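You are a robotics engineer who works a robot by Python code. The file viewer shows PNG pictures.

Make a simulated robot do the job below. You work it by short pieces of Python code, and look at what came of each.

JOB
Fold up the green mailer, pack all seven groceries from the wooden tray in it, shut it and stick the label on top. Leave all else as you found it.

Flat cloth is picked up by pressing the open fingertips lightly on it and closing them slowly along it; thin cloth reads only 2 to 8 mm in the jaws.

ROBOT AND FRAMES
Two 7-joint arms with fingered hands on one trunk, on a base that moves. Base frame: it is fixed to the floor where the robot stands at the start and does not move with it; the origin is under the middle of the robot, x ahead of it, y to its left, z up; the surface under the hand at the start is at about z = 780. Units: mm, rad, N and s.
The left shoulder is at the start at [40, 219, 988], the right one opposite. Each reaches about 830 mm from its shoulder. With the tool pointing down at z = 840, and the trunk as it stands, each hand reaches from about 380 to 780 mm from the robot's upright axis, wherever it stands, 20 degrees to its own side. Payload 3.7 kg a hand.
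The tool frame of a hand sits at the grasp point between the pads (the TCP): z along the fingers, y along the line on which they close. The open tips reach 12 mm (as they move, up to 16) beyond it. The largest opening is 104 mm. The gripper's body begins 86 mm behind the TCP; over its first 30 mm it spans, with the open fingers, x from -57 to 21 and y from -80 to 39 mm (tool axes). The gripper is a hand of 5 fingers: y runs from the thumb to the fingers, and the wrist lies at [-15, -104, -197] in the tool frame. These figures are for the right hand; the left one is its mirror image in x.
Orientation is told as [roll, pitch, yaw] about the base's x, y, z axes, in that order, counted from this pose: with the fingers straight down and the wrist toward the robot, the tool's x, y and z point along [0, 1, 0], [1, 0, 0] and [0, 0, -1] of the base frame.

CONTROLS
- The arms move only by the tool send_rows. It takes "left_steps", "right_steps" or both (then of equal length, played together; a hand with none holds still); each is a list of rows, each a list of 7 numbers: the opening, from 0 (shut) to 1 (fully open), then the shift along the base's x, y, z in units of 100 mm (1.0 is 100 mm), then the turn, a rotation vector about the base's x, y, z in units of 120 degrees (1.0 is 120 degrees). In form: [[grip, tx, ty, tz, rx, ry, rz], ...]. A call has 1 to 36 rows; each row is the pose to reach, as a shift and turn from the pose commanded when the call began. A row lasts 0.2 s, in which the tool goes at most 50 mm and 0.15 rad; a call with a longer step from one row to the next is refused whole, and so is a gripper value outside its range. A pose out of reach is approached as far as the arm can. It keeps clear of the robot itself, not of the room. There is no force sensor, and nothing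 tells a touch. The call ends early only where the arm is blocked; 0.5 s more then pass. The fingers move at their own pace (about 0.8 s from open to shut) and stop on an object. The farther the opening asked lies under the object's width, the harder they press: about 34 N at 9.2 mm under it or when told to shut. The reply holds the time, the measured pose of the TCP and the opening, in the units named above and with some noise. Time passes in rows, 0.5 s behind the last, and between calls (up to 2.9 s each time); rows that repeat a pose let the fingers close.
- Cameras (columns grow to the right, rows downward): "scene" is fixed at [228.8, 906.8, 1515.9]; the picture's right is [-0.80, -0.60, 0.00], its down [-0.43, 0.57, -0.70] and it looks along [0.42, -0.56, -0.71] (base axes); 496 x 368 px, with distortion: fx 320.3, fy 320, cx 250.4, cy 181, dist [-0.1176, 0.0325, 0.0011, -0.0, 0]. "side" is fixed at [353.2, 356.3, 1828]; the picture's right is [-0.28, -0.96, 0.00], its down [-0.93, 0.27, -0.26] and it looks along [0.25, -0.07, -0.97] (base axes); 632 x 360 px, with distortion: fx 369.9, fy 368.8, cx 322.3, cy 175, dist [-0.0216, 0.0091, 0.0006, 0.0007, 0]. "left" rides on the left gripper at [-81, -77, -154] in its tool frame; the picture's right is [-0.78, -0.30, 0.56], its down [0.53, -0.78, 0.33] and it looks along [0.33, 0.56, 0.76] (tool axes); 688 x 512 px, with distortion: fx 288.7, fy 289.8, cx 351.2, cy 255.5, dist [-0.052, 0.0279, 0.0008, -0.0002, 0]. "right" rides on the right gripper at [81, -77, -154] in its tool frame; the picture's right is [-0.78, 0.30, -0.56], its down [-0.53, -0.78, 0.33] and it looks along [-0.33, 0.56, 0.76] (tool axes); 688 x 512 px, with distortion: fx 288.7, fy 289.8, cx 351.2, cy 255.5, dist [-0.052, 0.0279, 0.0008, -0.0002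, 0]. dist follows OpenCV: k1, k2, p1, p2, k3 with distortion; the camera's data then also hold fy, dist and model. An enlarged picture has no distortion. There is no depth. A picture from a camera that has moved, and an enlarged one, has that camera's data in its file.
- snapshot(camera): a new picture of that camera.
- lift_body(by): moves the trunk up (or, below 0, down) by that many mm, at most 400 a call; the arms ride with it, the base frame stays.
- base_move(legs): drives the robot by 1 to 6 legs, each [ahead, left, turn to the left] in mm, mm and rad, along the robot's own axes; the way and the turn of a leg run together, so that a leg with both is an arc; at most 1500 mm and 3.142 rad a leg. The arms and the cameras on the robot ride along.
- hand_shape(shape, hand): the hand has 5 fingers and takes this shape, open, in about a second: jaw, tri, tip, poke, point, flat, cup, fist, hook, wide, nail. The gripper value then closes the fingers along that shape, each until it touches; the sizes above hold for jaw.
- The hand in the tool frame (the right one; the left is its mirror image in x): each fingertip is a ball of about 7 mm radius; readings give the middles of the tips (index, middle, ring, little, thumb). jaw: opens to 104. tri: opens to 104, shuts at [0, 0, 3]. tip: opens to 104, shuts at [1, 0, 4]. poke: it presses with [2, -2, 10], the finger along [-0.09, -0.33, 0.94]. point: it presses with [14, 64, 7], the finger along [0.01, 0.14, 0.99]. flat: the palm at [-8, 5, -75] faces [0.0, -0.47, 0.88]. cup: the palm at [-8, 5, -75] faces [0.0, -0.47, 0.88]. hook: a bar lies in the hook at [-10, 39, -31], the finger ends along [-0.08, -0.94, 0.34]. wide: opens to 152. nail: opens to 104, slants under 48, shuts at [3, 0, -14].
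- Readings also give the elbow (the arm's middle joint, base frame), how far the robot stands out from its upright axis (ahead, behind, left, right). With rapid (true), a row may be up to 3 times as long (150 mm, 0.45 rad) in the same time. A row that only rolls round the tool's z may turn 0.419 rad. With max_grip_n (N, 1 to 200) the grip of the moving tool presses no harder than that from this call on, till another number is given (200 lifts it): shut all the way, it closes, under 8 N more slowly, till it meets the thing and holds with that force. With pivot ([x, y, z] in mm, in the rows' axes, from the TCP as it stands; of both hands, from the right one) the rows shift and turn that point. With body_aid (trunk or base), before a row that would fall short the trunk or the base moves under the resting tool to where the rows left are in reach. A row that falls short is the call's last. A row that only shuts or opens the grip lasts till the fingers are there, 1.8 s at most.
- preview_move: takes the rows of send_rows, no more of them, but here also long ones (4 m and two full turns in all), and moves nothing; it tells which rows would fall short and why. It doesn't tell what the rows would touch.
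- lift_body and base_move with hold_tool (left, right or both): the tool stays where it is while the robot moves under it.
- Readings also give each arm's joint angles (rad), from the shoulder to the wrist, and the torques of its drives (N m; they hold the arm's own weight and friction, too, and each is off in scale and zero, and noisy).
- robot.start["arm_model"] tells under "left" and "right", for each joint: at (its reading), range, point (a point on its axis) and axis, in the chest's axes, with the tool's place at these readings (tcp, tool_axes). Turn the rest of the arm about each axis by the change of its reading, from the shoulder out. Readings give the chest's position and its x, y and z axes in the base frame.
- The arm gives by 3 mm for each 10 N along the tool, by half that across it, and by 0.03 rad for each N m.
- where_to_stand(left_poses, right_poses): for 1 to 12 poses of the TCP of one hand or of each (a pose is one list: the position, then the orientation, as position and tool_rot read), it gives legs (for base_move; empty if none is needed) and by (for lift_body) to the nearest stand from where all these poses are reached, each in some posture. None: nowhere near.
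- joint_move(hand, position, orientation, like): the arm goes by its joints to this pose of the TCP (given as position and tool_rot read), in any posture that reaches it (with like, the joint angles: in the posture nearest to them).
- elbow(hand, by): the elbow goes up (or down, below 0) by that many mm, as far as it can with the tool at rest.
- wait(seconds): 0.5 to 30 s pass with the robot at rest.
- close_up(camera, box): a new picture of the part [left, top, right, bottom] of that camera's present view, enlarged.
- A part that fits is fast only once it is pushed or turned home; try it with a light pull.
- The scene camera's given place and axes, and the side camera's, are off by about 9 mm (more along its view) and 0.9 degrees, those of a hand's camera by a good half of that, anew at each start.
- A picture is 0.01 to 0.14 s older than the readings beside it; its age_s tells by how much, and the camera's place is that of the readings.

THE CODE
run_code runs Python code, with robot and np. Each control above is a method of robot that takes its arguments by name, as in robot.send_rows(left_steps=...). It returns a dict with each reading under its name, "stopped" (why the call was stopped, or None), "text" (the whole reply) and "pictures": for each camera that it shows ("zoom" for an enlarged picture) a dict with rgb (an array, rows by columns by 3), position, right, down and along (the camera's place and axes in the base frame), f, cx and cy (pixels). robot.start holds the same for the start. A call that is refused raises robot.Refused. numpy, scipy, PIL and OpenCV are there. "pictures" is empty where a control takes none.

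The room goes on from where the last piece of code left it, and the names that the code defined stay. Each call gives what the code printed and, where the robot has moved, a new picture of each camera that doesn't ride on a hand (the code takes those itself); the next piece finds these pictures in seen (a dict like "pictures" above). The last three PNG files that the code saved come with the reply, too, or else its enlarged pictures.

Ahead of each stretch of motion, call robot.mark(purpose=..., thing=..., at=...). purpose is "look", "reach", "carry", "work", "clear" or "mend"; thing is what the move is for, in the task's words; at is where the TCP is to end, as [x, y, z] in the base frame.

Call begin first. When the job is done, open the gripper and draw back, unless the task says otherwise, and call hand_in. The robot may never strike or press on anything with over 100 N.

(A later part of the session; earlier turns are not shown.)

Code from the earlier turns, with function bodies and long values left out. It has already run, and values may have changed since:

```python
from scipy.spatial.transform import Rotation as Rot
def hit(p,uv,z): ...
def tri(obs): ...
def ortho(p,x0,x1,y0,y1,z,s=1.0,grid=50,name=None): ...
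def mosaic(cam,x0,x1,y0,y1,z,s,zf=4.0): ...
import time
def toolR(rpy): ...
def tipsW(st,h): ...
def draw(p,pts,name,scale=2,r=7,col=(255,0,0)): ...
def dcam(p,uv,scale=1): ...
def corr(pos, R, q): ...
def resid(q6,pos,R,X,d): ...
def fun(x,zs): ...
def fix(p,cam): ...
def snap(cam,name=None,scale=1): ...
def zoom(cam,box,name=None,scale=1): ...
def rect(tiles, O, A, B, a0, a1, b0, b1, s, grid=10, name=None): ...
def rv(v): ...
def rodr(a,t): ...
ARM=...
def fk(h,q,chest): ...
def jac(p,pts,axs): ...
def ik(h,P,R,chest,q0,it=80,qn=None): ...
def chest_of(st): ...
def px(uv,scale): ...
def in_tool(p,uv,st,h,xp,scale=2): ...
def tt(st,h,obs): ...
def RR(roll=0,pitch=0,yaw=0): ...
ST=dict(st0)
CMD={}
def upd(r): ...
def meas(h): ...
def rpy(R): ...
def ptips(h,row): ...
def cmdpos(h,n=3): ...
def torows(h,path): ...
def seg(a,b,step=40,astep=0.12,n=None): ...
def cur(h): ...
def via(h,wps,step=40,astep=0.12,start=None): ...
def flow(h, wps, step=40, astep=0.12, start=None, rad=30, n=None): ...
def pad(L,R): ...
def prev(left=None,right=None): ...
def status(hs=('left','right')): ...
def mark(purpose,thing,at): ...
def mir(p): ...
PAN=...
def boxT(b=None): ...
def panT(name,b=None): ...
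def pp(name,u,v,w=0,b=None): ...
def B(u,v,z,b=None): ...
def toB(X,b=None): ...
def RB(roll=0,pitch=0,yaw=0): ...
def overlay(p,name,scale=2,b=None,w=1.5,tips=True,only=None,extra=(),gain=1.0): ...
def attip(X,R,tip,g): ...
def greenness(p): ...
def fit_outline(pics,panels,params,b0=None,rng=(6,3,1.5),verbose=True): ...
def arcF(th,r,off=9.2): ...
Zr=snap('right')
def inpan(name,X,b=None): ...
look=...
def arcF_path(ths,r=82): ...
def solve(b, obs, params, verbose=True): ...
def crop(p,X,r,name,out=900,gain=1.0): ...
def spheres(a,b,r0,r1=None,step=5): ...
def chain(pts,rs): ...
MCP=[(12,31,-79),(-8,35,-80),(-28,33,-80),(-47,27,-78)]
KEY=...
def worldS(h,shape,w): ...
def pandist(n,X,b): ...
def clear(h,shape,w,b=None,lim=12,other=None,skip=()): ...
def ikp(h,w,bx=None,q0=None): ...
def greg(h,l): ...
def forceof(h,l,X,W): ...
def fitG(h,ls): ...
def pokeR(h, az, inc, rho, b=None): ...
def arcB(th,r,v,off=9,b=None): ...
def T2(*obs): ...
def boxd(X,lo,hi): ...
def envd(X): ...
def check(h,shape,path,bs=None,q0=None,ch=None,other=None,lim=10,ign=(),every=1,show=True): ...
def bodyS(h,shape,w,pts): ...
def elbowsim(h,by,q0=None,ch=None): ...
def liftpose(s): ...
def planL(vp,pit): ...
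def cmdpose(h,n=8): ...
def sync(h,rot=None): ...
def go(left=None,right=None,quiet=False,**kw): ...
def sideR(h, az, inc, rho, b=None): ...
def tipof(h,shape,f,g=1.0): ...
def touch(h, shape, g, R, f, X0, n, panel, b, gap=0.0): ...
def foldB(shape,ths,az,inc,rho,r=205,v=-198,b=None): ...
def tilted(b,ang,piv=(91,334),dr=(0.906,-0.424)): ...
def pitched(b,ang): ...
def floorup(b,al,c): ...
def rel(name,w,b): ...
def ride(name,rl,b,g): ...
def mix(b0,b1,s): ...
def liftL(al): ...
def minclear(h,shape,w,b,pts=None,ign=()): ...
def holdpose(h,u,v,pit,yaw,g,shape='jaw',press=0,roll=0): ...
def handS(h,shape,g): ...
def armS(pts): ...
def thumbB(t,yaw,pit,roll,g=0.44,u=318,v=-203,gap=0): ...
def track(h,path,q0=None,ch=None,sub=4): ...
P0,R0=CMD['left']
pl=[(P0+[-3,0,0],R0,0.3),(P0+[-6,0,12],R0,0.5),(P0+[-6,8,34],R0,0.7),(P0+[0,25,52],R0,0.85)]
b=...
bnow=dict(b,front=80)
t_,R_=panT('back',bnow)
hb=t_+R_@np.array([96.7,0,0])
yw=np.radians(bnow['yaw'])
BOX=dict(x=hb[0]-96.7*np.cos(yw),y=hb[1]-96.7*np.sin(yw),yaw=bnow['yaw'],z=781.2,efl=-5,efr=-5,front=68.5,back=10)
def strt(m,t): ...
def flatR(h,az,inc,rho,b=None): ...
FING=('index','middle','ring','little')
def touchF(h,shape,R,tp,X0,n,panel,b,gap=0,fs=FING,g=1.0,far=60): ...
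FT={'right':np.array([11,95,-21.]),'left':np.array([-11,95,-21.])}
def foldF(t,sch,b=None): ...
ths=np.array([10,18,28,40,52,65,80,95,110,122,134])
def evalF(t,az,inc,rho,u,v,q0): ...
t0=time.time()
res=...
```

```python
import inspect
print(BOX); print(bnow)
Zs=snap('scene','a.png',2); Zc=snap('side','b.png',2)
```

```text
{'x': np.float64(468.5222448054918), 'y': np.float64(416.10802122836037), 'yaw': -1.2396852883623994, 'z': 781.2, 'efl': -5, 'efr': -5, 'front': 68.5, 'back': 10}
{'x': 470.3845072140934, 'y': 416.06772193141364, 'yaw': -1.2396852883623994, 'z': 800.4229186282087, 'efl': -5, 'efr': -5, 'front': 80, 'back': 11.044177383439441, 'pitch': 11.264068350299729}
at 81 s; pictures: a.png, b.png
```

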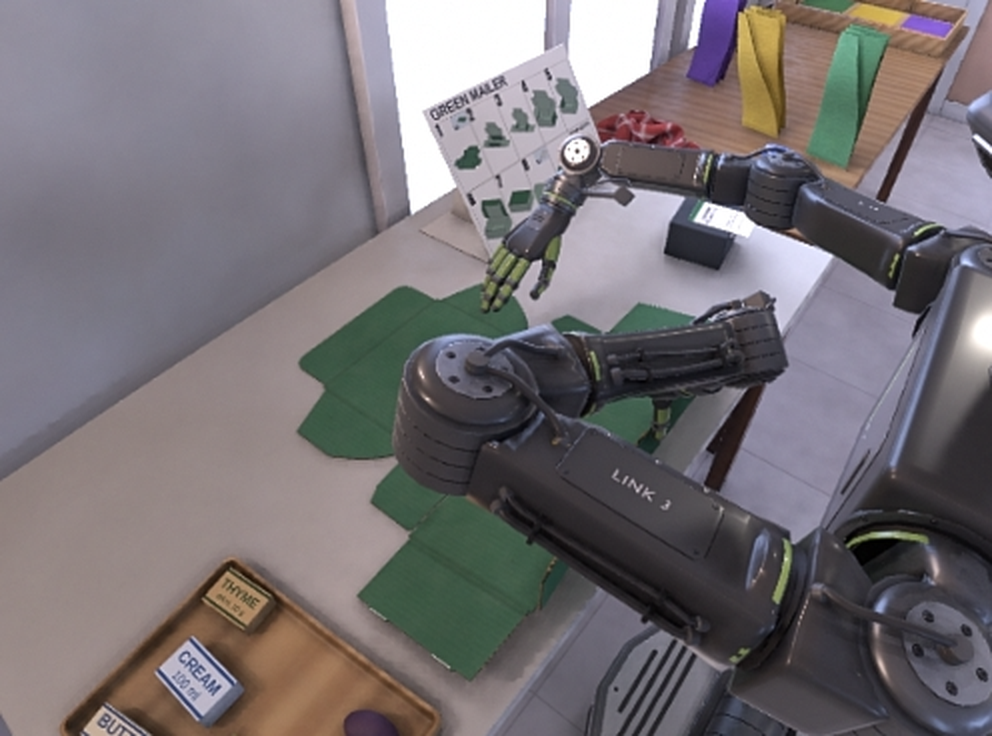

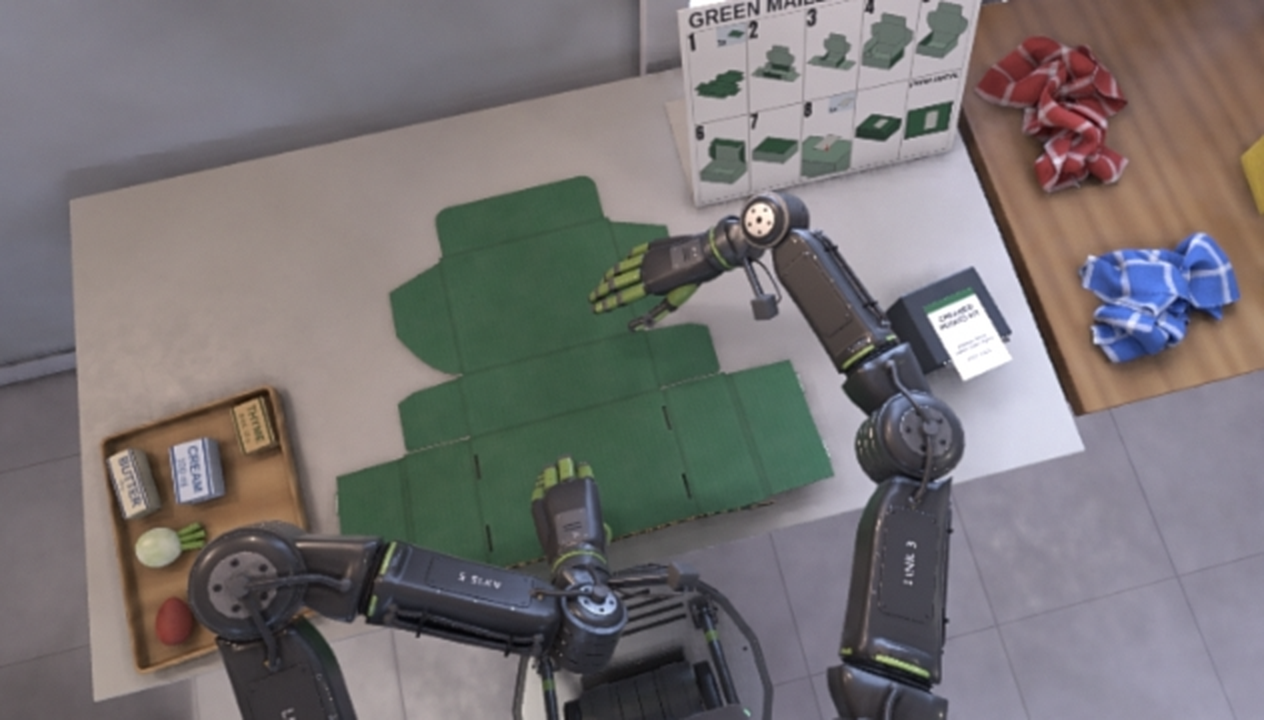

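```python
print({k:ST[k] for k in ST if k!='text'})
sch=dict(t=[10,40,80,110,134],az=[49,68,88,94,105],inc=[20,15,15,15,22],rho=[-92,-55,-60,-70,-30],u=[310,305,305,303,300],v=[-192,-188,-188,-188,-188])
ths=[10,13,17,22,28,34,40,46,52,58,64,70,76,82,88,94,100,106,112,118,124,129,134]
PF=[foldF(t,sch) for t in ths]
w0=PF[0]; d=w0[1]@np.array([0,.7,.714]); d[2]=0; d/=np.linalg.norm(d)
wpre=(w0[0]-d*55+[0,0,2],w0[1],1.0)
print(w0[0],wpre[0],toB(w0[0]+w0[1]@FT['right']))
print(minclear('right','flat',wpre,BOX),minclear('right','flat',w0,BOX))
pR=flow('right',[(cur('right')[0]*0.3+wpre[0]*0.7+[0,0,55],wpre[1],1),(wpre[0]+[0,0,22],wpre[1],1)],step=35)
wh=holdpose('left',-27,282,-4,-60,0.85)
c=cur('left')
pL=flow('left',[(c[0]+[3,0,45],c[1],.85),(c[0]+[10,110,50],RB(0,-4,-25),.85),(wh[0]+[0,0,75],wh[1],.85),(wh[0]+[0,0,35],wh[1],.85)],step=38)
pL+=seg(pL[-1],(wh[0]+[0,0,-12],wh[1],.85),n=4)
print(wh[0],len(pL),len(pR))
trL=check('left','jaw',pL,bnow); trR=check('right','flat',pR,BOX)
check('right','flat',seg(pR[-1],wpre,n=2)+seg(wpre,w0,n=4)+PF,[BOX]*6+[dict(BOX,back=t) for t in ths],q0=trR[-1][0],other=dict(worldS('left','jaw',pL[-1]),**armS(trL[-1][2])))
prev(pL,pR)
```

```text
162, 141, 150]],

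       ...,

       [[107, 106, 118],
        [106, 104, 117],
        [107, 103, 117],
        ...,
        [155, 152, 176],
        [155, 151, 176],
        [159, 154, 179]],

       [[107, 106, 119],
        [106, 104, 117],
        [108, 104, 118],
        ...,
        [155, 152, 176],
        [156, 153, 177],
        [155, 152, 176]],

       [[107, 105, 118],
        [108, 105, 119],
        [106, 103, 117],
        ...,
        [154, 152, 176],
        [156, 153, 177],
        [156, 152, 176]]], shape=(368, 496, 3), dtype=uint8)}, 'right': {'position': array([ 342.7,  156. , 1069.5]), 'right': array([ 0.2949, -0.7758,  0.5578]), 'down': array([-0.777 , -0.5345, -0.3325]), 'along': array([ 0.5562, -0.3354, -0.7604]), 'f': 288.7, 'cx': 351.2, 'cy': 255.5, 'fy': 289.8, 'dist': array([-0.052 ,  0.0279,  0.0008, -0.0002,  0.    ]), 'model': 'radial', 'age_s': 0.016, 'rgb': array([[[ 56,  84,  66],
        [ 56,  84,  65],
        [ 55,  83,  64],
        ...,
        [237, 249, 254],
        [237, 249, 255],
        [236, 249, 255]],

       [[ 56,  83,  64],
        [ 55,  83,  64],
        [ 55,  82,  63],
        ...,
        [236, 248, 253],
        [238, 250, 255],
        [236, 248, 254]],

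       [[ 56,  83,  64],
        [ 55,  82,  63],
        [ 55,  81,  63],
        ...,
        [237, 249, 255],
        [237, 249, 255],
        [237, 249, 255]],

       ...,

       [[ 42,  42,  47],
        [ 40,  40,  46],
        [ 38,  38,  45],
        ...,
        [ 51,  50,  55],
        [ 52,  50,  55],
        [ 50,  47,  53]],

       [[ 40,  40,  45],
        [ 37,  37,  43],
        [ 43,  42,  50],
        ...,
        [ 50,  49,  54],
        [ 51,  49,  54],
        [ 51,  48,  54]],

       [[ 38,  37,  43],
        [ 44,  43,  50],
        [ 68,  67,  76],
        ...,
        [ 49,  49,  53],
        [ 51,  49,  53],
        [ 52,  49,  55]]], shape=(512, 688, 3), dtype=uint8)}, 'left': {'position': array([ 315.2,  361.4, 1094.7]), 'right': array([-0.2934, -0.7771, -0.5568]), 'down': array([-0.778 ,  0.5326, -0.3332]), 'along': array([ 0.5555,  0.3354, -0.7609]), 'f': 288.7, 'cx': 351.2, 'cy': 255.5, 'fy': 289.8, 'dist': array([-0.052 ,  0.0279,  0.0008, -0.0002,  0.    ]), 'model': 'radial', 'age_s': 0.043, 'rgb': array([[[135, 129, 142],
        [134, 129, 142],
        [133, 128, 141],
        ...,
        [185, 177, 195],
        [186, 177, 195],
        [187, 178, 195]],

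       [[134, 128, 142],
        [135, 129, 142],
        [134, 128, 141],
        ...,
        [187, 178, 196],
        [186, 177, 195],
        [185, 176, 194]],

       [[134, 129, 142],
        [133, 128, 141],
        [134, 129, 142],
        ...,
        [184, 176, 193],
        [184, 175, 193],
        [185, 176, 194]],

       ...,

       [[ 61,  73,  45],
        [ 61,  73,  44],
        [ 63,  75,  45],
        ...,
        [ 99,  92, 107],
        [100,  92, 107],
        [ 99,  92, 107]],

       [[ 59,  71,  43],
        [ 61,  72,  43],
        [ 61,  73,  44],
        ...,
        [ 99,  93, 107],
        [101,  93, 109],
        [ 99,  91, 108]],

       [[ 60,  73,  43],
        [ 61,  73,  44],
        [ 61,  74,  44],
        ...,
        [ 99,  94, 108],
        [ 99,  92, 107],
        [101,  93, 109]]], shape=(512, 688, 3), dtype=uint8)}, 'side': {'position': array([ 353.2,  356.3, 1828. ]), 'right': array([-0.2779, -0.9606,  0.    ]), 'down': array([-0.9281,  0.2686, -0.2578]), 'along': array([ 0.2476, -0.0716, -0.9662]), 'f': 369.9, 'cx': 322.3, 'cy': 175.0, 'fy': 368.8, 'dist': array([-0.0216,  0.0091,  0.0006,  0.0007,  0.    ]), 'model': 'radial', 'age_s': 0.129, 'rgb': array([[[132, 132, 141],
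        [131, 131, 141],
        [132, 130, 141],
        ...,
        [100,  81,  77],
        [103,  82,  78],
        [105,  83,  80]],

       [[133, 132, 142],
        [133, 132, 142],
        [132, 130, 141],
        ...,
        [ 99,  80,  77],
        [102,  81,  79],
        [104,  82,  81]],

       [[132, 130, 142],
        [131, 130, 141],
        [131, 130, 141],
        ...,
        [100,  81,  79],
        [102,  82,  80],
        [102,  82,  81]],

       ...,

       [[ 97,  90,  93],
        [100,  92,  94],
        [100,  91,  94],
        ...,
        [ 88,  87,  93],
        [ 96,  95,  99],
        [ 87,  86,  90]],

       [[ 97,  88,  92],
        [ 99,  90,  93],
        [100,  90,  94],
        ...,
        [ 96,  95, 100],
        [ 98,  97, 101],
        [ 92,  90,  94]],

       [[ 97,  88,  92],
        [ 97,  88,  92],
        [ 98,  89,  93],
        ...,
        [105, 103, 109],
        [ 97,  95,  99],
        [ 91,  88,  92]]], shape=(360, 632, 3), dtype=uint8)}}, 'arm_model': {'left': {'at': [0.38676, 1.40604, 0.28972, 1.95547, 1.43204, -1.65562, 0.33371], 'range': [[-1.15192, 2.96706], [-0.40143, 2.56563], [-2.56563, 2.56563], [0.03491, 2.51327], [-2.86234, 2.86234], [-2.00713, 2.00713], [-3.00197, 3.00197]], 'point': [[39.3, 148.3, 1.0], [39.3, 216.8, 1.1], [45.2, 310.7, -13.1], [74.6, 530.8, -33.9], [147.3, 518.6, 27.4], [286.7, 453.3, 153.6], [319.9, 453.5, 109.7]], 'axis': [[0.0, -1.0, -0.0023], [0.9259, -0.0009, 0.3778], [-0.062, -0.9868, 0.1496], [0.6216, -0.1555, -0.7677], [-0.7005, 0.3281, -0.6337], [-0.261, -0.9443, -0.2004], [-0.6024, -0.0029, 0.7982]], 'slides': [False, False, False, False, False, False, False], 'tcp': [391.3, 439.0, -43.7], 'tool_axes': [[-0.0004, 1.0, 0.0033], [1.0, 0.0004, 0.0007], [0.0007, 0.0033, -1.0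]]}, 'right': {'at': [1.96507, 0.11729, -1.53467, 1.80834, -1.81235, 1.6338, -1.46206], 'range': [[-1.15192, 2.96706], [-0.40143, 2.56563], [-2.56563, 2.56563], [0.03491, 2.51327], [-2.86234, 2.86234], [-2.00713, 2.00713], [-3.00197, 3.00197]], 'point': [[39.3, -152.9, 0.3], [39.3, -221.4, 0.1], [126.6, -232.7, 36.4], [332.0, -239.0, 122.9], [338.6, -143.6, 129.6], [313.8, 53.9, 127.3], [347.0, 54.1, 83.4]], 'axis': [[0.0, -1.0, -0.0023], [0.3848, 0.0022, -0.923], [0.9167, -0.1179, 0.3819], [-0.3885, -0.0381, 0.9207], [-0.1243, 0.9922, -0.0114], [-0.7935, -0.1063, -0.5991], [0.6023, 0.0029, -0.7983]], 'slides': [False, False, False, False, False, False, False], 'tcp': [418.4, 69.6, -69.8], 'tool_axes': [[0.0, 1.0, 0.0037], [1.0, 0.0, 0.0006], [0.0006, 0.0037, -1.0]]}}, "left joints allow a turn about the tool's z of": [1.396, -1.047], "right joints allow a turn about the tool's z of": [3.316, -0.175], 'right hand out of reach, approached as far as the arm can': 'row 2 (row 2: joint 4 at its end (1 is at the shoulder); short by 8.0 mm and 0.0 rad)'}
[733.99067811 151.47587833 735.56130783] [697.01783351 110.7572246  737.56130783] [ 310.84022589 -192.          795.0961741 ]
(2.1, 'wrist', 'disp') (-0.4, 'index', 'flr')
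[447.6296068  698.62615813 796.02675763] 16 9
left 16 rows; maxerr 0.0 margin [1.12 0.58 0.57 0.01 1.01 0.32 0.94] elbow z min 1096 end q [ 1.52  1.38 -2.    2.03  1.83 -0.52 -0.72] 
    [((-9.8, 15), ('thumb', 'inl')), ((-7.8, 15), ('middle', 'spl')), ((-7.6, 15), ('thumb', 'table')), ((-7.5, 15), ('index', 'spl')), ((-7.3, 14), ('index', 'outl')), ((-7.3, 15), ('ring', 'inl')), ((-6.8, 15), ('middle', 'outl')), ((-5.6, 14), ('middle', 'inl')), ((-5.4, 15), ('index', 'inl')), ((-3.1, 15), ('middle', 'table')), ((-2.3, 15), ('index', 'table')), ((0.6, 15), ('ring', 'spl'))]
right 9 rows; maxerr 0.0 margin [1.6  1.04 1.15 0.75 0.39 0.78 1.43] elbow z min 982 end q [ 0.99  0.8  -1.15  0.79  2.48 -0.84 -1.58] 
    [((23.7, 8), ('fore', 'disp'))]
right 29 rows; maxerr 0.1 margin [1.72 0.85 1.29 0.1  0.28 0.43 1.33] elbow z min 971 end q [ 1.09  1.29 -1.28  1.57  2.55 -1.58 -0.67] 
    [((-7.6, 8), ('thumb', 'flr')), ((-0.5, 25), ('index', 'flr')), ((-0.4, 28), ('middle', 'flr')), ((-0.3, 28), ('ring', 'flr')), ((2.1, 1), ('wrist', 'disp')), ((3.1, 5), ('thumb', 'table')), ((6.7, 6), ('middle', 'table')), ((7.8, 5), ('little', 'table')), ((8.4, 6), ('index', 'table')), ((9.8, 6), ('ring', 'table')), ((13.7, 1), ('fore', 'disp'))]
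every row is in reach
at 81 s; pictures: scene, side
```

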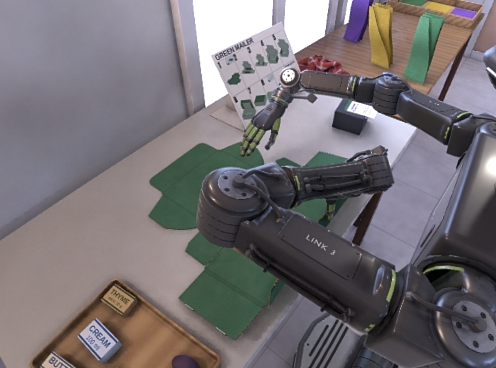

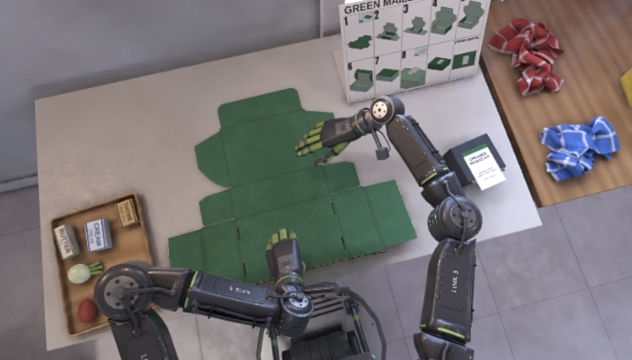

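```python
for k in list(ST):
    if k in('pictures','arm_model') or 'allow' in k or 'reach' in k: ST.pop(k)
ST.pop('text',None)
def detail(h,shape,w,panel,b,keys=('thumb','index','middle','ring','little','palm')):
    S=worldS(h,shape,w); out=[]
    for k in keys:
        d=pandist(panel,S[k][:,:3],b)-S[k][:,3]; i=d.argmin(); out.append((k,round(d[i],1),int(i),len(d),inpan(panel,S[k][i,:3],b).round(0).tolist()))
    return out
for t in (10,13,17,22,28,34,40):
    w=foldF(t,sch); bb=dict(BOX,back=t); print(t,detail('right','flat',w,'flr',bb,('thumb','index','middle')), tipsW({'right_position':w[0],'right_tool_rot':rpy(w[1]) if False else ST['right_tool_rot'],'right_fingertips':ST['right_fingertips']},'right').shape)
print([round(t[0][3],2) for t in trL])
print(ST['right_fingertips'],ST['left_joint angles'],ST['right_joint angles'])
```

```text
10 [('thumb', np.float64(0.8), 21, 22, [257.0, -208.0, -10.0]), ('index', np.float64(-0.4), 10, 19, [288.0, -219.0, -9.0]), ('middle', np.float64(6.5), 12, 20, [311.0, -224.0, -14.0])] (5, 3)
13 [('thumb', np.float64(-2.8), 21, 22, [258.0, -208.0, -6.0]), ('index', np.float64(-0.4), 10, 19, [289.0, -220.0, -8.0]), ('middle', np.float64(8.4), 12, 20, [311.0, -224.0, -16.0])] (5, 3)
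17 [('thumb', np.float64(-7.6), 21, 22, [260.0, -209.0, -2.0]), ('index', np.float64(-0.4), 10, 19, [290.0, -220.0, -8.0]), ('middle', np.float64(10.7), 11, 20, [309.0, -228.0, -16.0])] (5, 3)
22 [('thumb', np.float64(-5.0), 21, 22, [264.0, -210.0, 4.0]), ('index', np.float64(-0.2), 10, 19, [292.0, -221.0, -8.0]), ('middle', np.float64(13.2), 11, 20, [309.0, -228.0, -20.0])] (5, 3)
28 [('thumb', np.float64(1.6), 21, 22, [269.0, -211.0, 11.0]), ('index', np.float64(-0.1), 10, 19, [294.0, -221.0, -8.0]), ('middle', np.float64(15.9), 11, 20, [308.0, -227.0, -23.0])] (5, 3)
34 [('thumb', np.float64(7.3), 21, 22, [276.0, -213.0, 16.0]), ('index', np.float64(-0.1), 10, 19, [296.0, -221.0, -8.0]), ('middle', np.float64(18.0), 9, 20, [306.0, -231.0, -23.0])] (5, 3)
40 [('thumb', np.float64(12.0), 21, 22, [283.0, -215.0, 21.0]), ('index', np.float64(-0.1), 11, 19, [299.0, -217.0, -9.0]), ('middle', np.float64(19.1), 9, 20, [304.0, -230.0, -25.0])] (5, 3)
[np.float64(2.26), np.float64(2.32), np.float64(2.41), np.float64(2.47), np.float64(2.5), np.float64(2.5), np.float64(2.46), np.float64(2.39), np.float64(2.3), np.float64(2.18), np.float64(2.11), np.float64(2.09), np.float64(2.08), np.float64(2.06), np.float64(2.05), np.float64(2.03)]
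[[10.6, 94.6, -21.0], [-10.7, 100.1, -13.0], [-31.9, 92.4, -20.2], [-55.5, 67.7, -27.7], [42.4, 55.2, -46.5]] [1.763, 0.148, -1.754, 2.257, 1.0, -1.689, 2.096] [1.388, 0.588, -1.433, 0.822, 2.241, -1.306, -1.239]
at 81 s; pictures: none, as the robot has not moved
```

```python
q0=trR[-1][0]
import itertools
for t in (10,14,18,24,32):
    res=[]
    for az,inc,rho,(u,v) in itertools.product((48,54,60,66,72),(15,19,23),(-92,-80,-65),((310,-194),(300,-196),(294,-198))):
        (d,k,n),e,mg=evalF(t,az,inc,rho,u,v,q0)
        res.append((round(min(d,12)+min(mg,0.25)*20-e,1),d,k,n,e,float(mg),az,inc,rho,u,v))
    res.sort(reverse=True); print(t); [print('  ',r) for r in res[:6]]
```

```text
10
   (11.4, 6.4, 'middle', 'table', 0, 0.33, 54, 23, -92, 294, -198)
   (9.9, 4.9, 'middle', 'table', 0, 0.7, 48, 23, -92, 294, -198)
   (7.1, 2.1, 'thumb', 'flr', 0, 0.64, 48, 23, -92, 300, -196)
   (6.9, 1.9, 'thumb', 'table', 0, 0.65, 48, 19, -92, 294, -198)
   (6.5, 1.5, 'thumb', 'table', 0, 0.59, 48, 19, -92, 300, -196)
   (5.2, 0.2, 'thumb', 'flr', 0, 0.48, 48, 19, -92, 310, -194)
14
   (14.0, 9.0, 'thumb', 'flr', 0, 0.37, 54, 19, -92, 294, -198)
   (13.2, 8.2, 'thumb', 'flr', 0, 0.45, 54, 23, -92, 294, -198)
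   (np.float64(12.1), 8.1, 'thumb', 'table', 0, 0.2, 54, 15, -92, 294, -198)
   (11.8, 6.8, 'thumb', 'flr', 0, 0.28, 54, 15, -80, 294, -198)
   (11.2, 6.2, 'thumb', 'flr', 0, 0.66, 48, 15, -92, 294, -198)
   (10.8, 5.8, 'thumb', 'flr', 0, 0.41, 54, 19, -80, 294, -198)
18
   (13.9, 8.9, 'thumb', 'flr', 0, 0.41, 54, 15, -92, 294, -198)
   (13.3, 8.3, 'thumb', 'flr', 0, 0.49, 54, 19, -92, 294, -198)
   (12.4, 7.4, 'thumb', 'flr', 0, 0.55, 54, 23, -92, 294, -198)
   (np.float64(12.2), 8.2, 'thumb', 'flr', 1, 0.25, 60, 23, -65, 294, -198)
   (11.4, 6.4, 'thumb', 'flr', 0, 0.52, 54, 15, -65, 294, -198)
   (11.2, 6.2, 'thumb', 'flr', 0, 0.45, 54, 15, -80, 294, -198)
24
   (np.float64(15.3), 10.9, 'thumb', 'flr', 0, 0.22, 60, 15, -65, 294, -198)
   (15.2, 10.2, 'thumb', 'flr', 0, 0.37, 60, 19, -65, 294, -198)
   (15.0, 10.0, 'thumb', 'flr', 0, 0.27, 60, 23, -92, 294, -198)
   (14.5, 9.5, 'thumb', 'flr', 0, 0.45, 60, 23, -65, 294, -198)
   (np.float64(13.6), 9.2, 'thumb', 'flr', 0, 0.22, 60, 19, -80, 294, -198)
   (13.3, 8.3, 'thumb', 'flr', 0, 0.35, 60, 23, -80, 294, -198)
32
   (17.0, 12.4, 'thumb', 'flr', 0, 0.58, 60, 15, -65, 294, -198)
   (16.8, 11.8, 'thumb', 'flr', 0, 0.63, 60, 19, -65, 294, -198)
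   (16.7, 11.7, 'thumb', 'flr', 0, 0.68, 60, 23, -65, 294, -198)
   (np.float64(16.4), 13.6, 'thumb', 'flr', 0, 0.22, 66, 23, -65, 294, -198)
   (15.8, 10.8, 'thumb', 'flr', 0, 0.48, 60, 15, -92, 294, -198)
   (15.5, 10.5, 'thumb', 'flr', 0, 0.52, 60, 15, -80, 294, -198)
at 81 s; pictures: none, as the robot has not moved
```

```python
sch=dict(t=[10,18,30,45,80,110,134],az=[52,54,60,70,88,94,105],inc=[22,18,16,15,15,15,22],rho=[-92,-88,-68,-55,-60,-70,-30],u=[295,295,296,303,305,303,300],v=[-197,-197,-196,-192,-188,-188,-188])
PF=[foldF(t,sch) for t in ths]; w0=PF[0]
wpre=(w0[0]+[-8,-42,3],w0[1],1.0)
print(minclear('right','flat',wpre,BOX),minclear('right','flat',w0,BOX))
pR=flow('right',[(cur('right')[0]*0.25+wpre[0]*0.75+[0,0,50],wpre[1],1),(wpre[0]+[0,0,15],wpre[1],1)],step=30)
c=cur('left')
pL=flow('left',[(c[0]+[5,0,42],c[1],.85),(c[0]+[45,90,45],RB(0,-4,-25),.85),(wh[0]+[0,0,75],wh[1],.85),(wh[0]+[0,0,35],wh[1],.85)],step=38,rad=24)
pL+=seg(pL[-1],(wh[0]+[0,0,-12],wh[1],.85),n=4)
print(len(pL),len(pR))
trL=check('left','jaw',pL[:-4],bnow); trL=track('left',pL); trR=check('right','flat',pR,BOX)
check('right','flat',seg(pR[-1],wpre,n=2)+seg(wpre,w0,n=4)+PF,[BOX]*6+[dict(BOX,back=t) for t in ths],q0=trR[-1][0],other=dict(worldS('left','jaw',pL[-1]),**armS(trL[-1][2])))
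check('left','jaw',[pL[-1]]*len(ths),[dict(BOX,back=t) for t in ths],q0=trL[-1][0],ign=('inl','spl','outl','table'))
prev(pL,pR)
```

```text
(-2.1, 'wrist', 'disp') (-0.1, 'index', 'flr')
16 9
left 12 rows; maxerr 0.0 margin [1.13 0.58 0.61 0.12 1.01 0.32 0.95] elbow z min 1105 end q [ 1.64  1.44 -1.96  2.09  1.84 -0.66 -0.65] 
    [((3.9, 0), ('thumb', 'front')), ((4.7, 11), ('thumb', 'inl'))]
right 9 rows; maxerr 0.0 margin [1.6  1.03 1.15 0.39 0.4  0.77 1.32] elbow z min 989 end q [ 1.09  0.64 -1.17  0.43  2.46 -1.04 -1.68] 
    [((7.1, 8), ('wrist', 'disp')), ((18.7, 8), ('fore', 'disp'))]
right 29 rows; maxerr 0.0 margin [1.71 0.96 1.25 0.23 0.27 0.43 1.24] elbow z min 977 end q [ 1.12  1.29 -1.32  1.57  2.56 -1.58 -0.68] 
    [((-2.1, 1), ('wrist', 'disp')), ((-0.5, 25), ('index', 'flr')), ((-0.4, 28), ('middle', 'flr')), ((-0.3, 28), ('ring', 'flr')), ((5.1, 9), ('thumb', 'flr')), ((6.2, 5), ('middle', 'table')), ((7.7, 5), ('thumb', 'table')), ((8.3, 6), ('index', 'table')), ((8.5, 6), ('little', 'table')), ((9.5, 1), ('fore', 'disp')), ((9.6, 5), ('ring', 'table'))]
left 23 rows; maxerr 0.0 margin [1.43 1.18 0.55 0.48 1.03 1.49 2.28] elbow z min 1097 end q [ 1.54  1.38 -2.02  2.03  1.84 -0.52 -0.72] 
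    []
every row is in reach
at 81 s; pictures: scene, side
```

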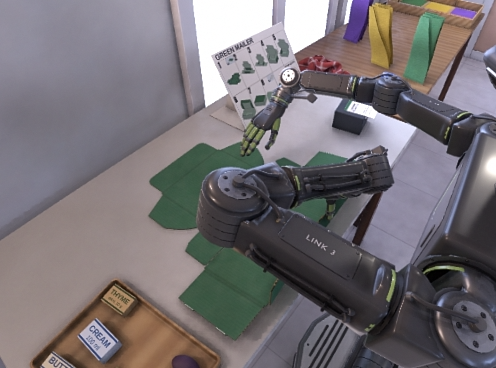

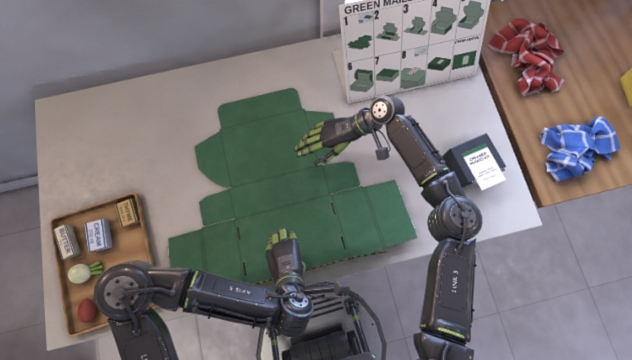

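```python
def wrist(h,w): return w[0]+w[1]@np.array([-15 if h=='right' else 15,-104,-197])
for az,inc in ((50,26),(50,30),(47,28),(54,28)):
    Rp=flatR('right',az,inc,-92); wpre=attip(B(290,-236,800),Rp,FT['right'],1.0); print(az,inc,minclear('right','flat',wpre,BOX),wrist('right',wpre).round(), minclear('right','flat',(wpre[0]+[0,0,22],wpre[1],1),BOX))
Rp=flatR('right',50,28,-92); wpre=attip(B(290,-238,801),Rp,FT['right'],1.0)
pR=flow('right',[(cur('right')[0]*0.2+wpre[0]*0.8+[0,0,62],wpre[1],1),(wpre[0]+[0,0,20],wpre[1],1),(wpre[0]+[0,0,8],wpre[1],1)],step=30,rad=20)
trR=check('right','flat',pR,BOX)
check('right','flat',seg(pR[-1],wpre,n=1)+seg(wpre,w0,n=4)+PF[:5],[BOX]*5+[dict(BOX,back=t) for t in ths[:5]],q0=trR[-1][0],lim=15);
```

```text
50 26 (10.6, 'middle', 'table') [611. -29. 900.] (13.8, 'index', 'flr')
50 30 (10.0, 'middle', 'table') [616. -23. 917.] (13.8, 'index', 'flr')
47 28 (10.3, 'middle', 'table') [603. -18. 909.] (13.8, 'index', 'flr')
54 28 (10.3, 'middle', 'table') [628. -35. 909.] (13.8, 'index', 'flr')
right 9 rows; maxerr 0.0 margin [1.59 1.03 1.14 0.6  0.5  0.77 1.52] elbow z min 1000 end q [ 1.12  0.72 -1.26  0.63  2.36 -0.92 -1.48] 
    []
right 10 rows; maxerr 0.0 margin [1.86 1.   1.31 0.46 0.33 0.87 1.35] elbow z min 977 end q [ 1.1   0.64 -1.17  0.52  2.53 -1.14 -1.36] 
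    [((-0.4, 9), ('index', 'flr')), ((5.1, 8), ('thumb', 'flr')), ((6.2, 4), ('middle', 'table')), ((6.6, 4), ('middle', 'flr')), ((7.7, 4), ('thumb', 'table')), ((8.3, 5), ('index', 'table')), ((8.5, 5), ('little', 'table')), ((9.6, 4), ('ring', 'table'))]
at 81 s; pictures: none, as the robot has not moved
```

```python
mark('reach','green mailer: hold its left side panel, other hand to the lid flap',pL[-1][0])
pR2=flow('right',[(cur('right')[0]*0.2+wpre[0]*0.8+[0,0,62],wpre[1],1),(wpre[0]+[0,0,20],wpre[1],1),(wpre[0]+[0,0,8],wpre[1],1)],rad=20,n=13)
go(pL,pR2)
b1=look(dict(BOX),['x','y','yaw','back','front']); print(b1)
```

```text
left meas [450.1 699.  794.4] meas-cmd [ 2.5  0.4 10.4] rot err [0.03  0.012 0.007] w 89.7 q [ 1.54  1.37 -1.96  2.04  1.76 -0.58 -0.61] elbow [191.8, 972.8, 1094.7]
right meas [708.  100.7 761.5] meas-cmd [-0.3  1.1  0.8] rot err [-0.001  0.002 -0.003] w 95.8 q [ 1.11  0.71 -1.23  0.61  2.34 -0.94 -1.48] elbow [337.3, 35.2, 1000.5]
723 pts, med res 0.76 {'x': 467.7, 'y': 416.5, 'yaw': -1.3, 'back': 10.3, 'front': 72.3}
{'x': 467.71579812438677, 'y': 416.50046223821914, 'yaw': -1.2560287058669548, 'z': 781.2, 'efl': -5, 'efr': -5, 'front': 72.34353449396396, 'back': 10.329258594553604}
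at 86 s; pictures: scene, side, a.png, b.png
```

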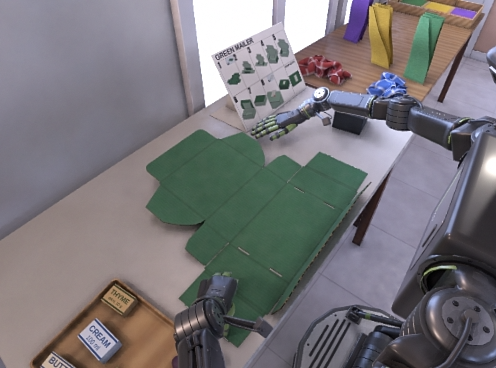

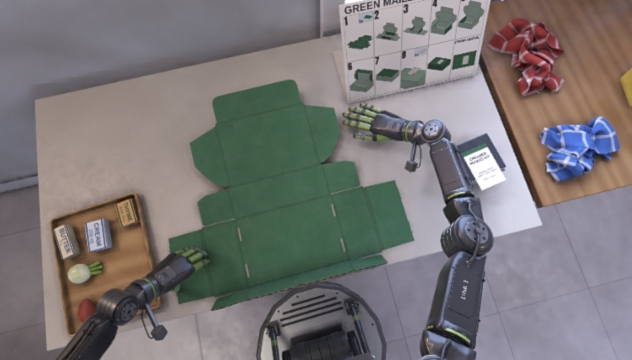

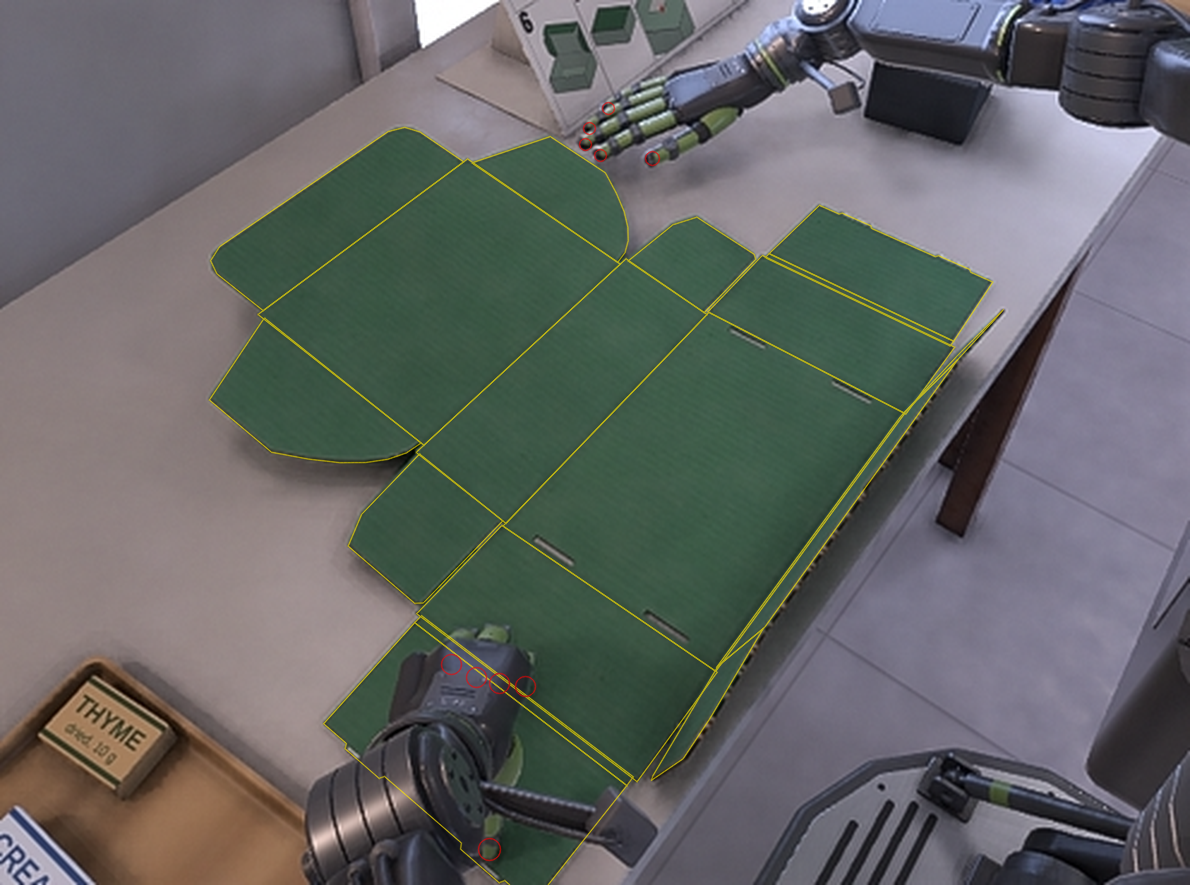

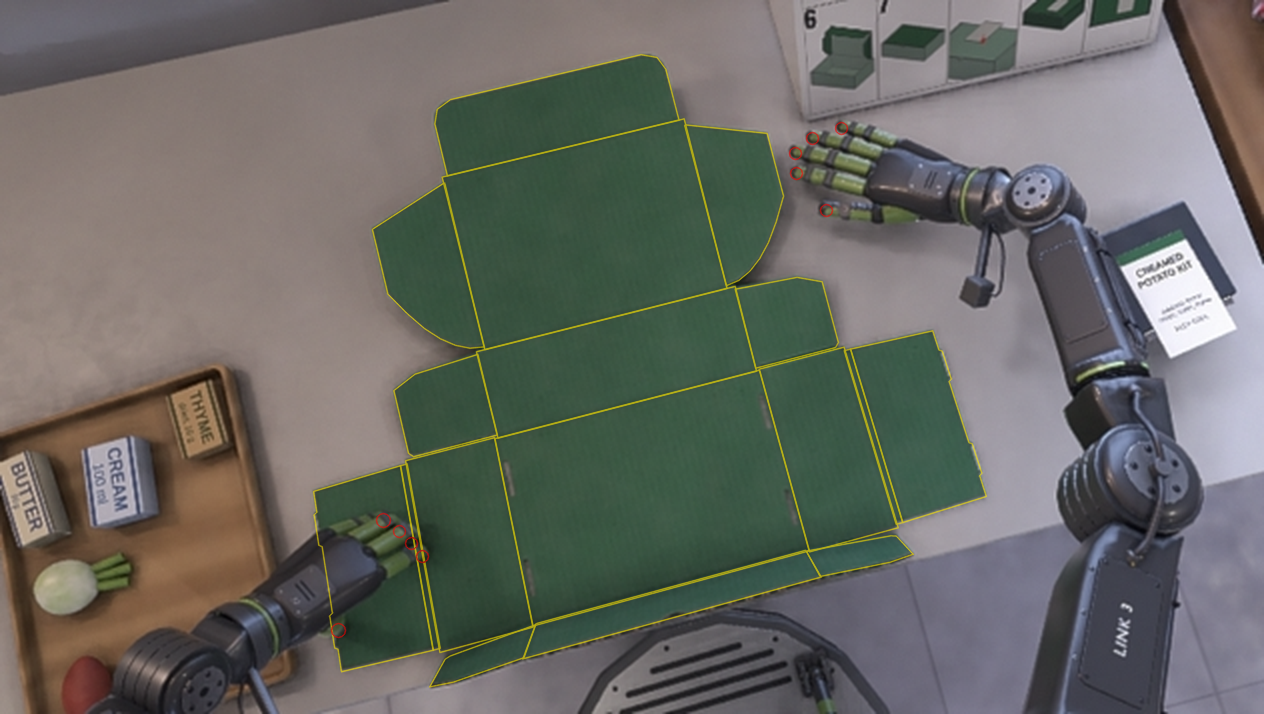

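```python
BOX.update(x=b1['x'],y=b1['y'],yaw=b1['yaw'],front=71,back=10.3)
PF=[foldF(t,sch) for t in ths]; w0=PF[0]; w0=(w0[0]+[0,0,-1],w0[1],1)
pR=seg(cur('right'),(wpre[0]+[1,6,-1],wpre[1],1),n=1)+seg((wpre[0]+[1,6,-1],wpre[1],1),w0,n=3)+PF[1:9]
pL=seg(cur('left'),(cur('left')[0]+[0,0,-6],cur('left')[1],.85),n=3)
check('right','flat',pR,[BOX]*4+[dict(BOX,back=t) for t in ths[1:9]])
print([round(np.linalg.norm(a[0]-b[0])) for a,b in zip(pR[:-1],pR[1:])],[round(Rot.from_matrix(a[1]@b[1].T).magnitude(),2) for a,b in zip(pR[:-1],pR[1:])])
mark('work','green mailer: fold the back wall up',pR[-1][0])
go(pL,pR)
b1=look(dict(BOX,back=52),['x','y','yaw','back','lid','flr']); print(b1)
```

```text
right 12 rows; maxerr 0.0 margin [1.75 0.97 1.34 0.39 0.35 0.53 1.34] elbow z min 977 end q [ 1.22  0.67 -1.19  0.5   2.5  -1.48 -1.09] 
    [((-0.5, 10), ('index', 'flr')), ((5.1, 6), ('thumb', 'flr')), ((5.2, 3), ('middle', 'table')), ((6.7, 3), ('thumb', 'table')), ((7.3, 3), ('index', 'table')), ((7.4, 4), ('middle', 'flr')), ((7.5, 3), ('little', 'table')), ((8.6, 3), ('ring', 'table'))]
[14, 14, 14, 10, 11, 18, 26, 24, 25, 25, 20] [0.04, 0.04, 0.04, 0.04, 0.05, 0.12, 0.17, 0.12, 0.1, 0.09, 0.06]
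Traceback (most recent call last):
  File "code76", line 9, in <module>
    go(pL,pR)
    ~~^^^^^^^
  File "code49", line 17, in go
    r=upd(robot.send_rows(**a,**kw))
          ~~~~~~~~~~~~~~~^^^^^^^^^^
Refused: row 8 steps farther than a row can; nothing moved
at 86 s; pictures: scene, side
```

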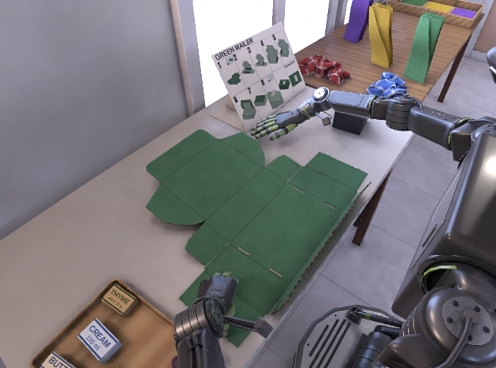

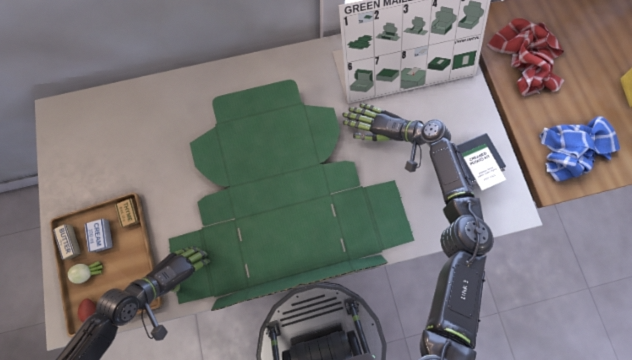

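```python
th1=[13,17,21,25,29,34,40,46,52]
pR=seg(cur('right'),(wpre[0]+[1,6,-1],wpre[1],1),n=1)+seg((wpre[0]+[1,6,-1],wpre[1],1),w0,n=3)+[foldF(t,sch) for t in th1]
print([round(Rot.from_matrix(a[1]@b[1].T).magnitude(),2) for a,b in zip(pR[:-1],pR[1:])])
go(pL,pR)
b1=look(dict(BOX,back=52),['x','y','yaw','back','lid','flr']); print(b1)
```

```text
[0.04, 0.04, 0.04, 0.04, 0.05, 0.09, 0.11, 0.11, 0.09, 0.1, 0.09, 0.06]
left meas [450.9 701.5 792.6] meas-cmd [ 3.3  2.9 14.6] rot err [0.044 0.014 0.013] w 88.0 q [ 1.54  1.37 -1.96  2.05  1.73 -0.59 -0.58] elbow [191.8, 972.8, 1094.7]
right meas [646.4 167.7 873.6] meas-cmd [-0.5  2.2  0.5] rot err [-0.003  0.002  0.003] w 0.0 q [ 1.2   0.65 -1.1   0.5   2.42 -1.49 -1.07] elbow [351.8, 45.8, 1020.1]
253 pts, med res 1.1 {'x': 469.0, 'y': 415.7, 'yaw': -1.3, 'back': 40.4, 'lid': 15.7, 'flr': 7.8}
{'x': 469.03254911444367, 'y': 415.71601368033606, 'yaw': -1.3062476052688397, 'z': 781.2, 'efl': -5, 'efr': -5, 'front': 71, 'back': 40.35627964954465, 'lid': 15.698817328768918, 'flr': 7.826955821987155}
at 90 s; pictures: scene, side, a.png, b.png
```

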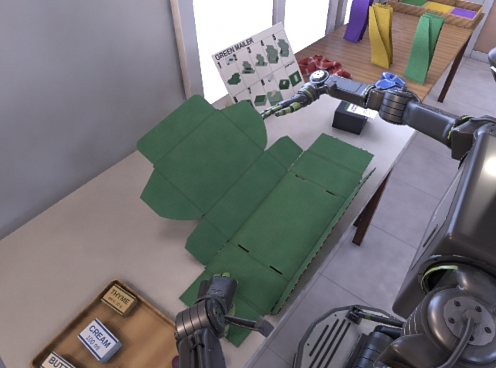

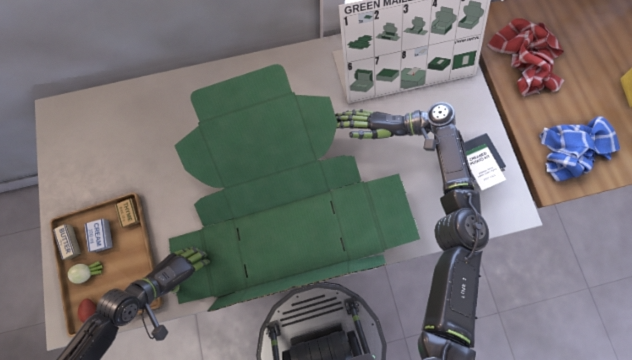

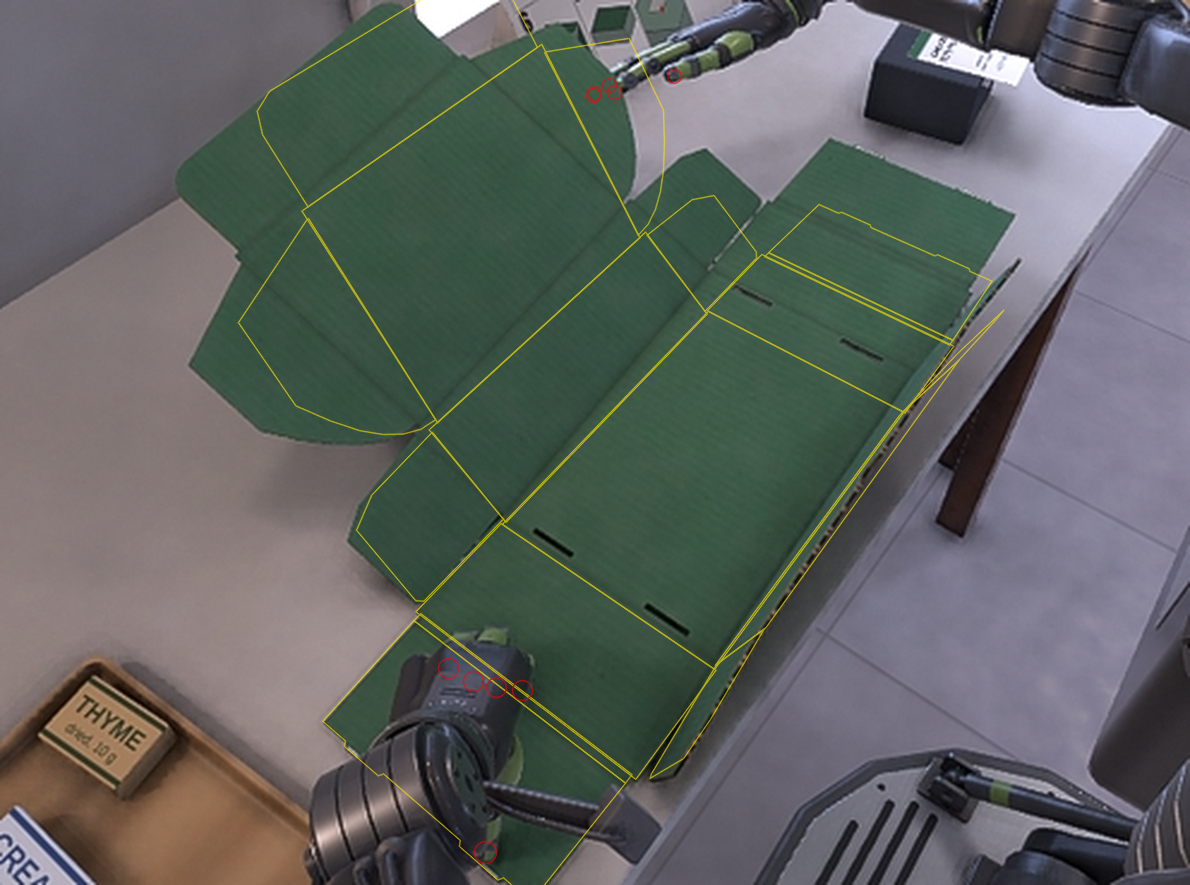

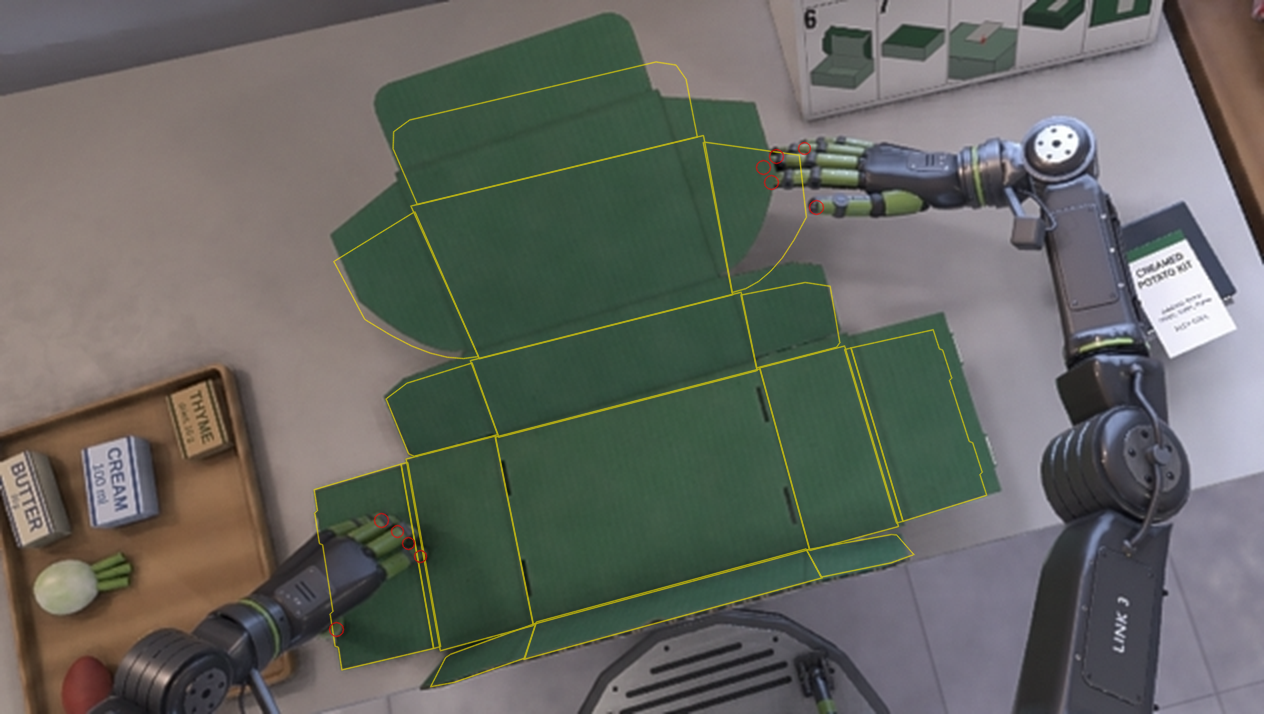

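```python
def rollup(b,phi,side=1):
    # floor turned up by phi about the held side crease (side 1: left)
    b0={k:v for k,v in b.items() if k not in('roll','pitch')}; t,R=boxT(b0); piv=t+R@np.array([0,143.*side,0])
    b2=dict(b0,roll=-phi*side); b2['outl' if side>0 else 'outr']=phi; _,R2=boxT(b2); t2=piv-R2@np.array([0,143.*side,0]); b2.update(x=t2[0],y=t2[1],z=t2[2]); return b2
b1=fit_outline([Zs,Zc,Zr],list(PAN),['x','y','z','yaw','roll','outl','back','lid','flr'],rollup(dict(BOX,back=36),9),rng=(14,10,6,3,1.5))
overlay(Zc,'a.png',2.4,b=b1); overlay(Zs,'b.png',2,b=b1); overlay(Zr,'c.png',1.5,b=b1)
print(detail('right','flat',(meas('right')[0],meas('right')[1],1),'flr',b1))
```

```text
740 pts, med res 0.53 {'x': 468.2, 'y': 418.6, 'z': 813.1, 'yaw': -1.4, 'roll': -9.2, 'outl': 5.4, 'back': 31.4, 'lid': -0.8, 'flr': 8.1}
[('thumb', np.float64(39.8), 21, 22, [235.0, -245.0, 19.0]), ('index', np.float64(0.6), 17, 19, [262.0, -212.0, -9.0]), ('middle', np.float64(18.8), 15, 20, [270.0, -218.0, -28.0]), ('ring', np.float64(38.9), 16, 19, [276.0, -223.0, -47.0]), ('little', np.float64(66.2), 14, 15, [273.0, -236.0, -72.0]), ('palm', np.float64(74.9), 0, 40, [242.0, -301.0, -7.0])]
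at 90 s; pictures: a.png, b.png, c.png
```

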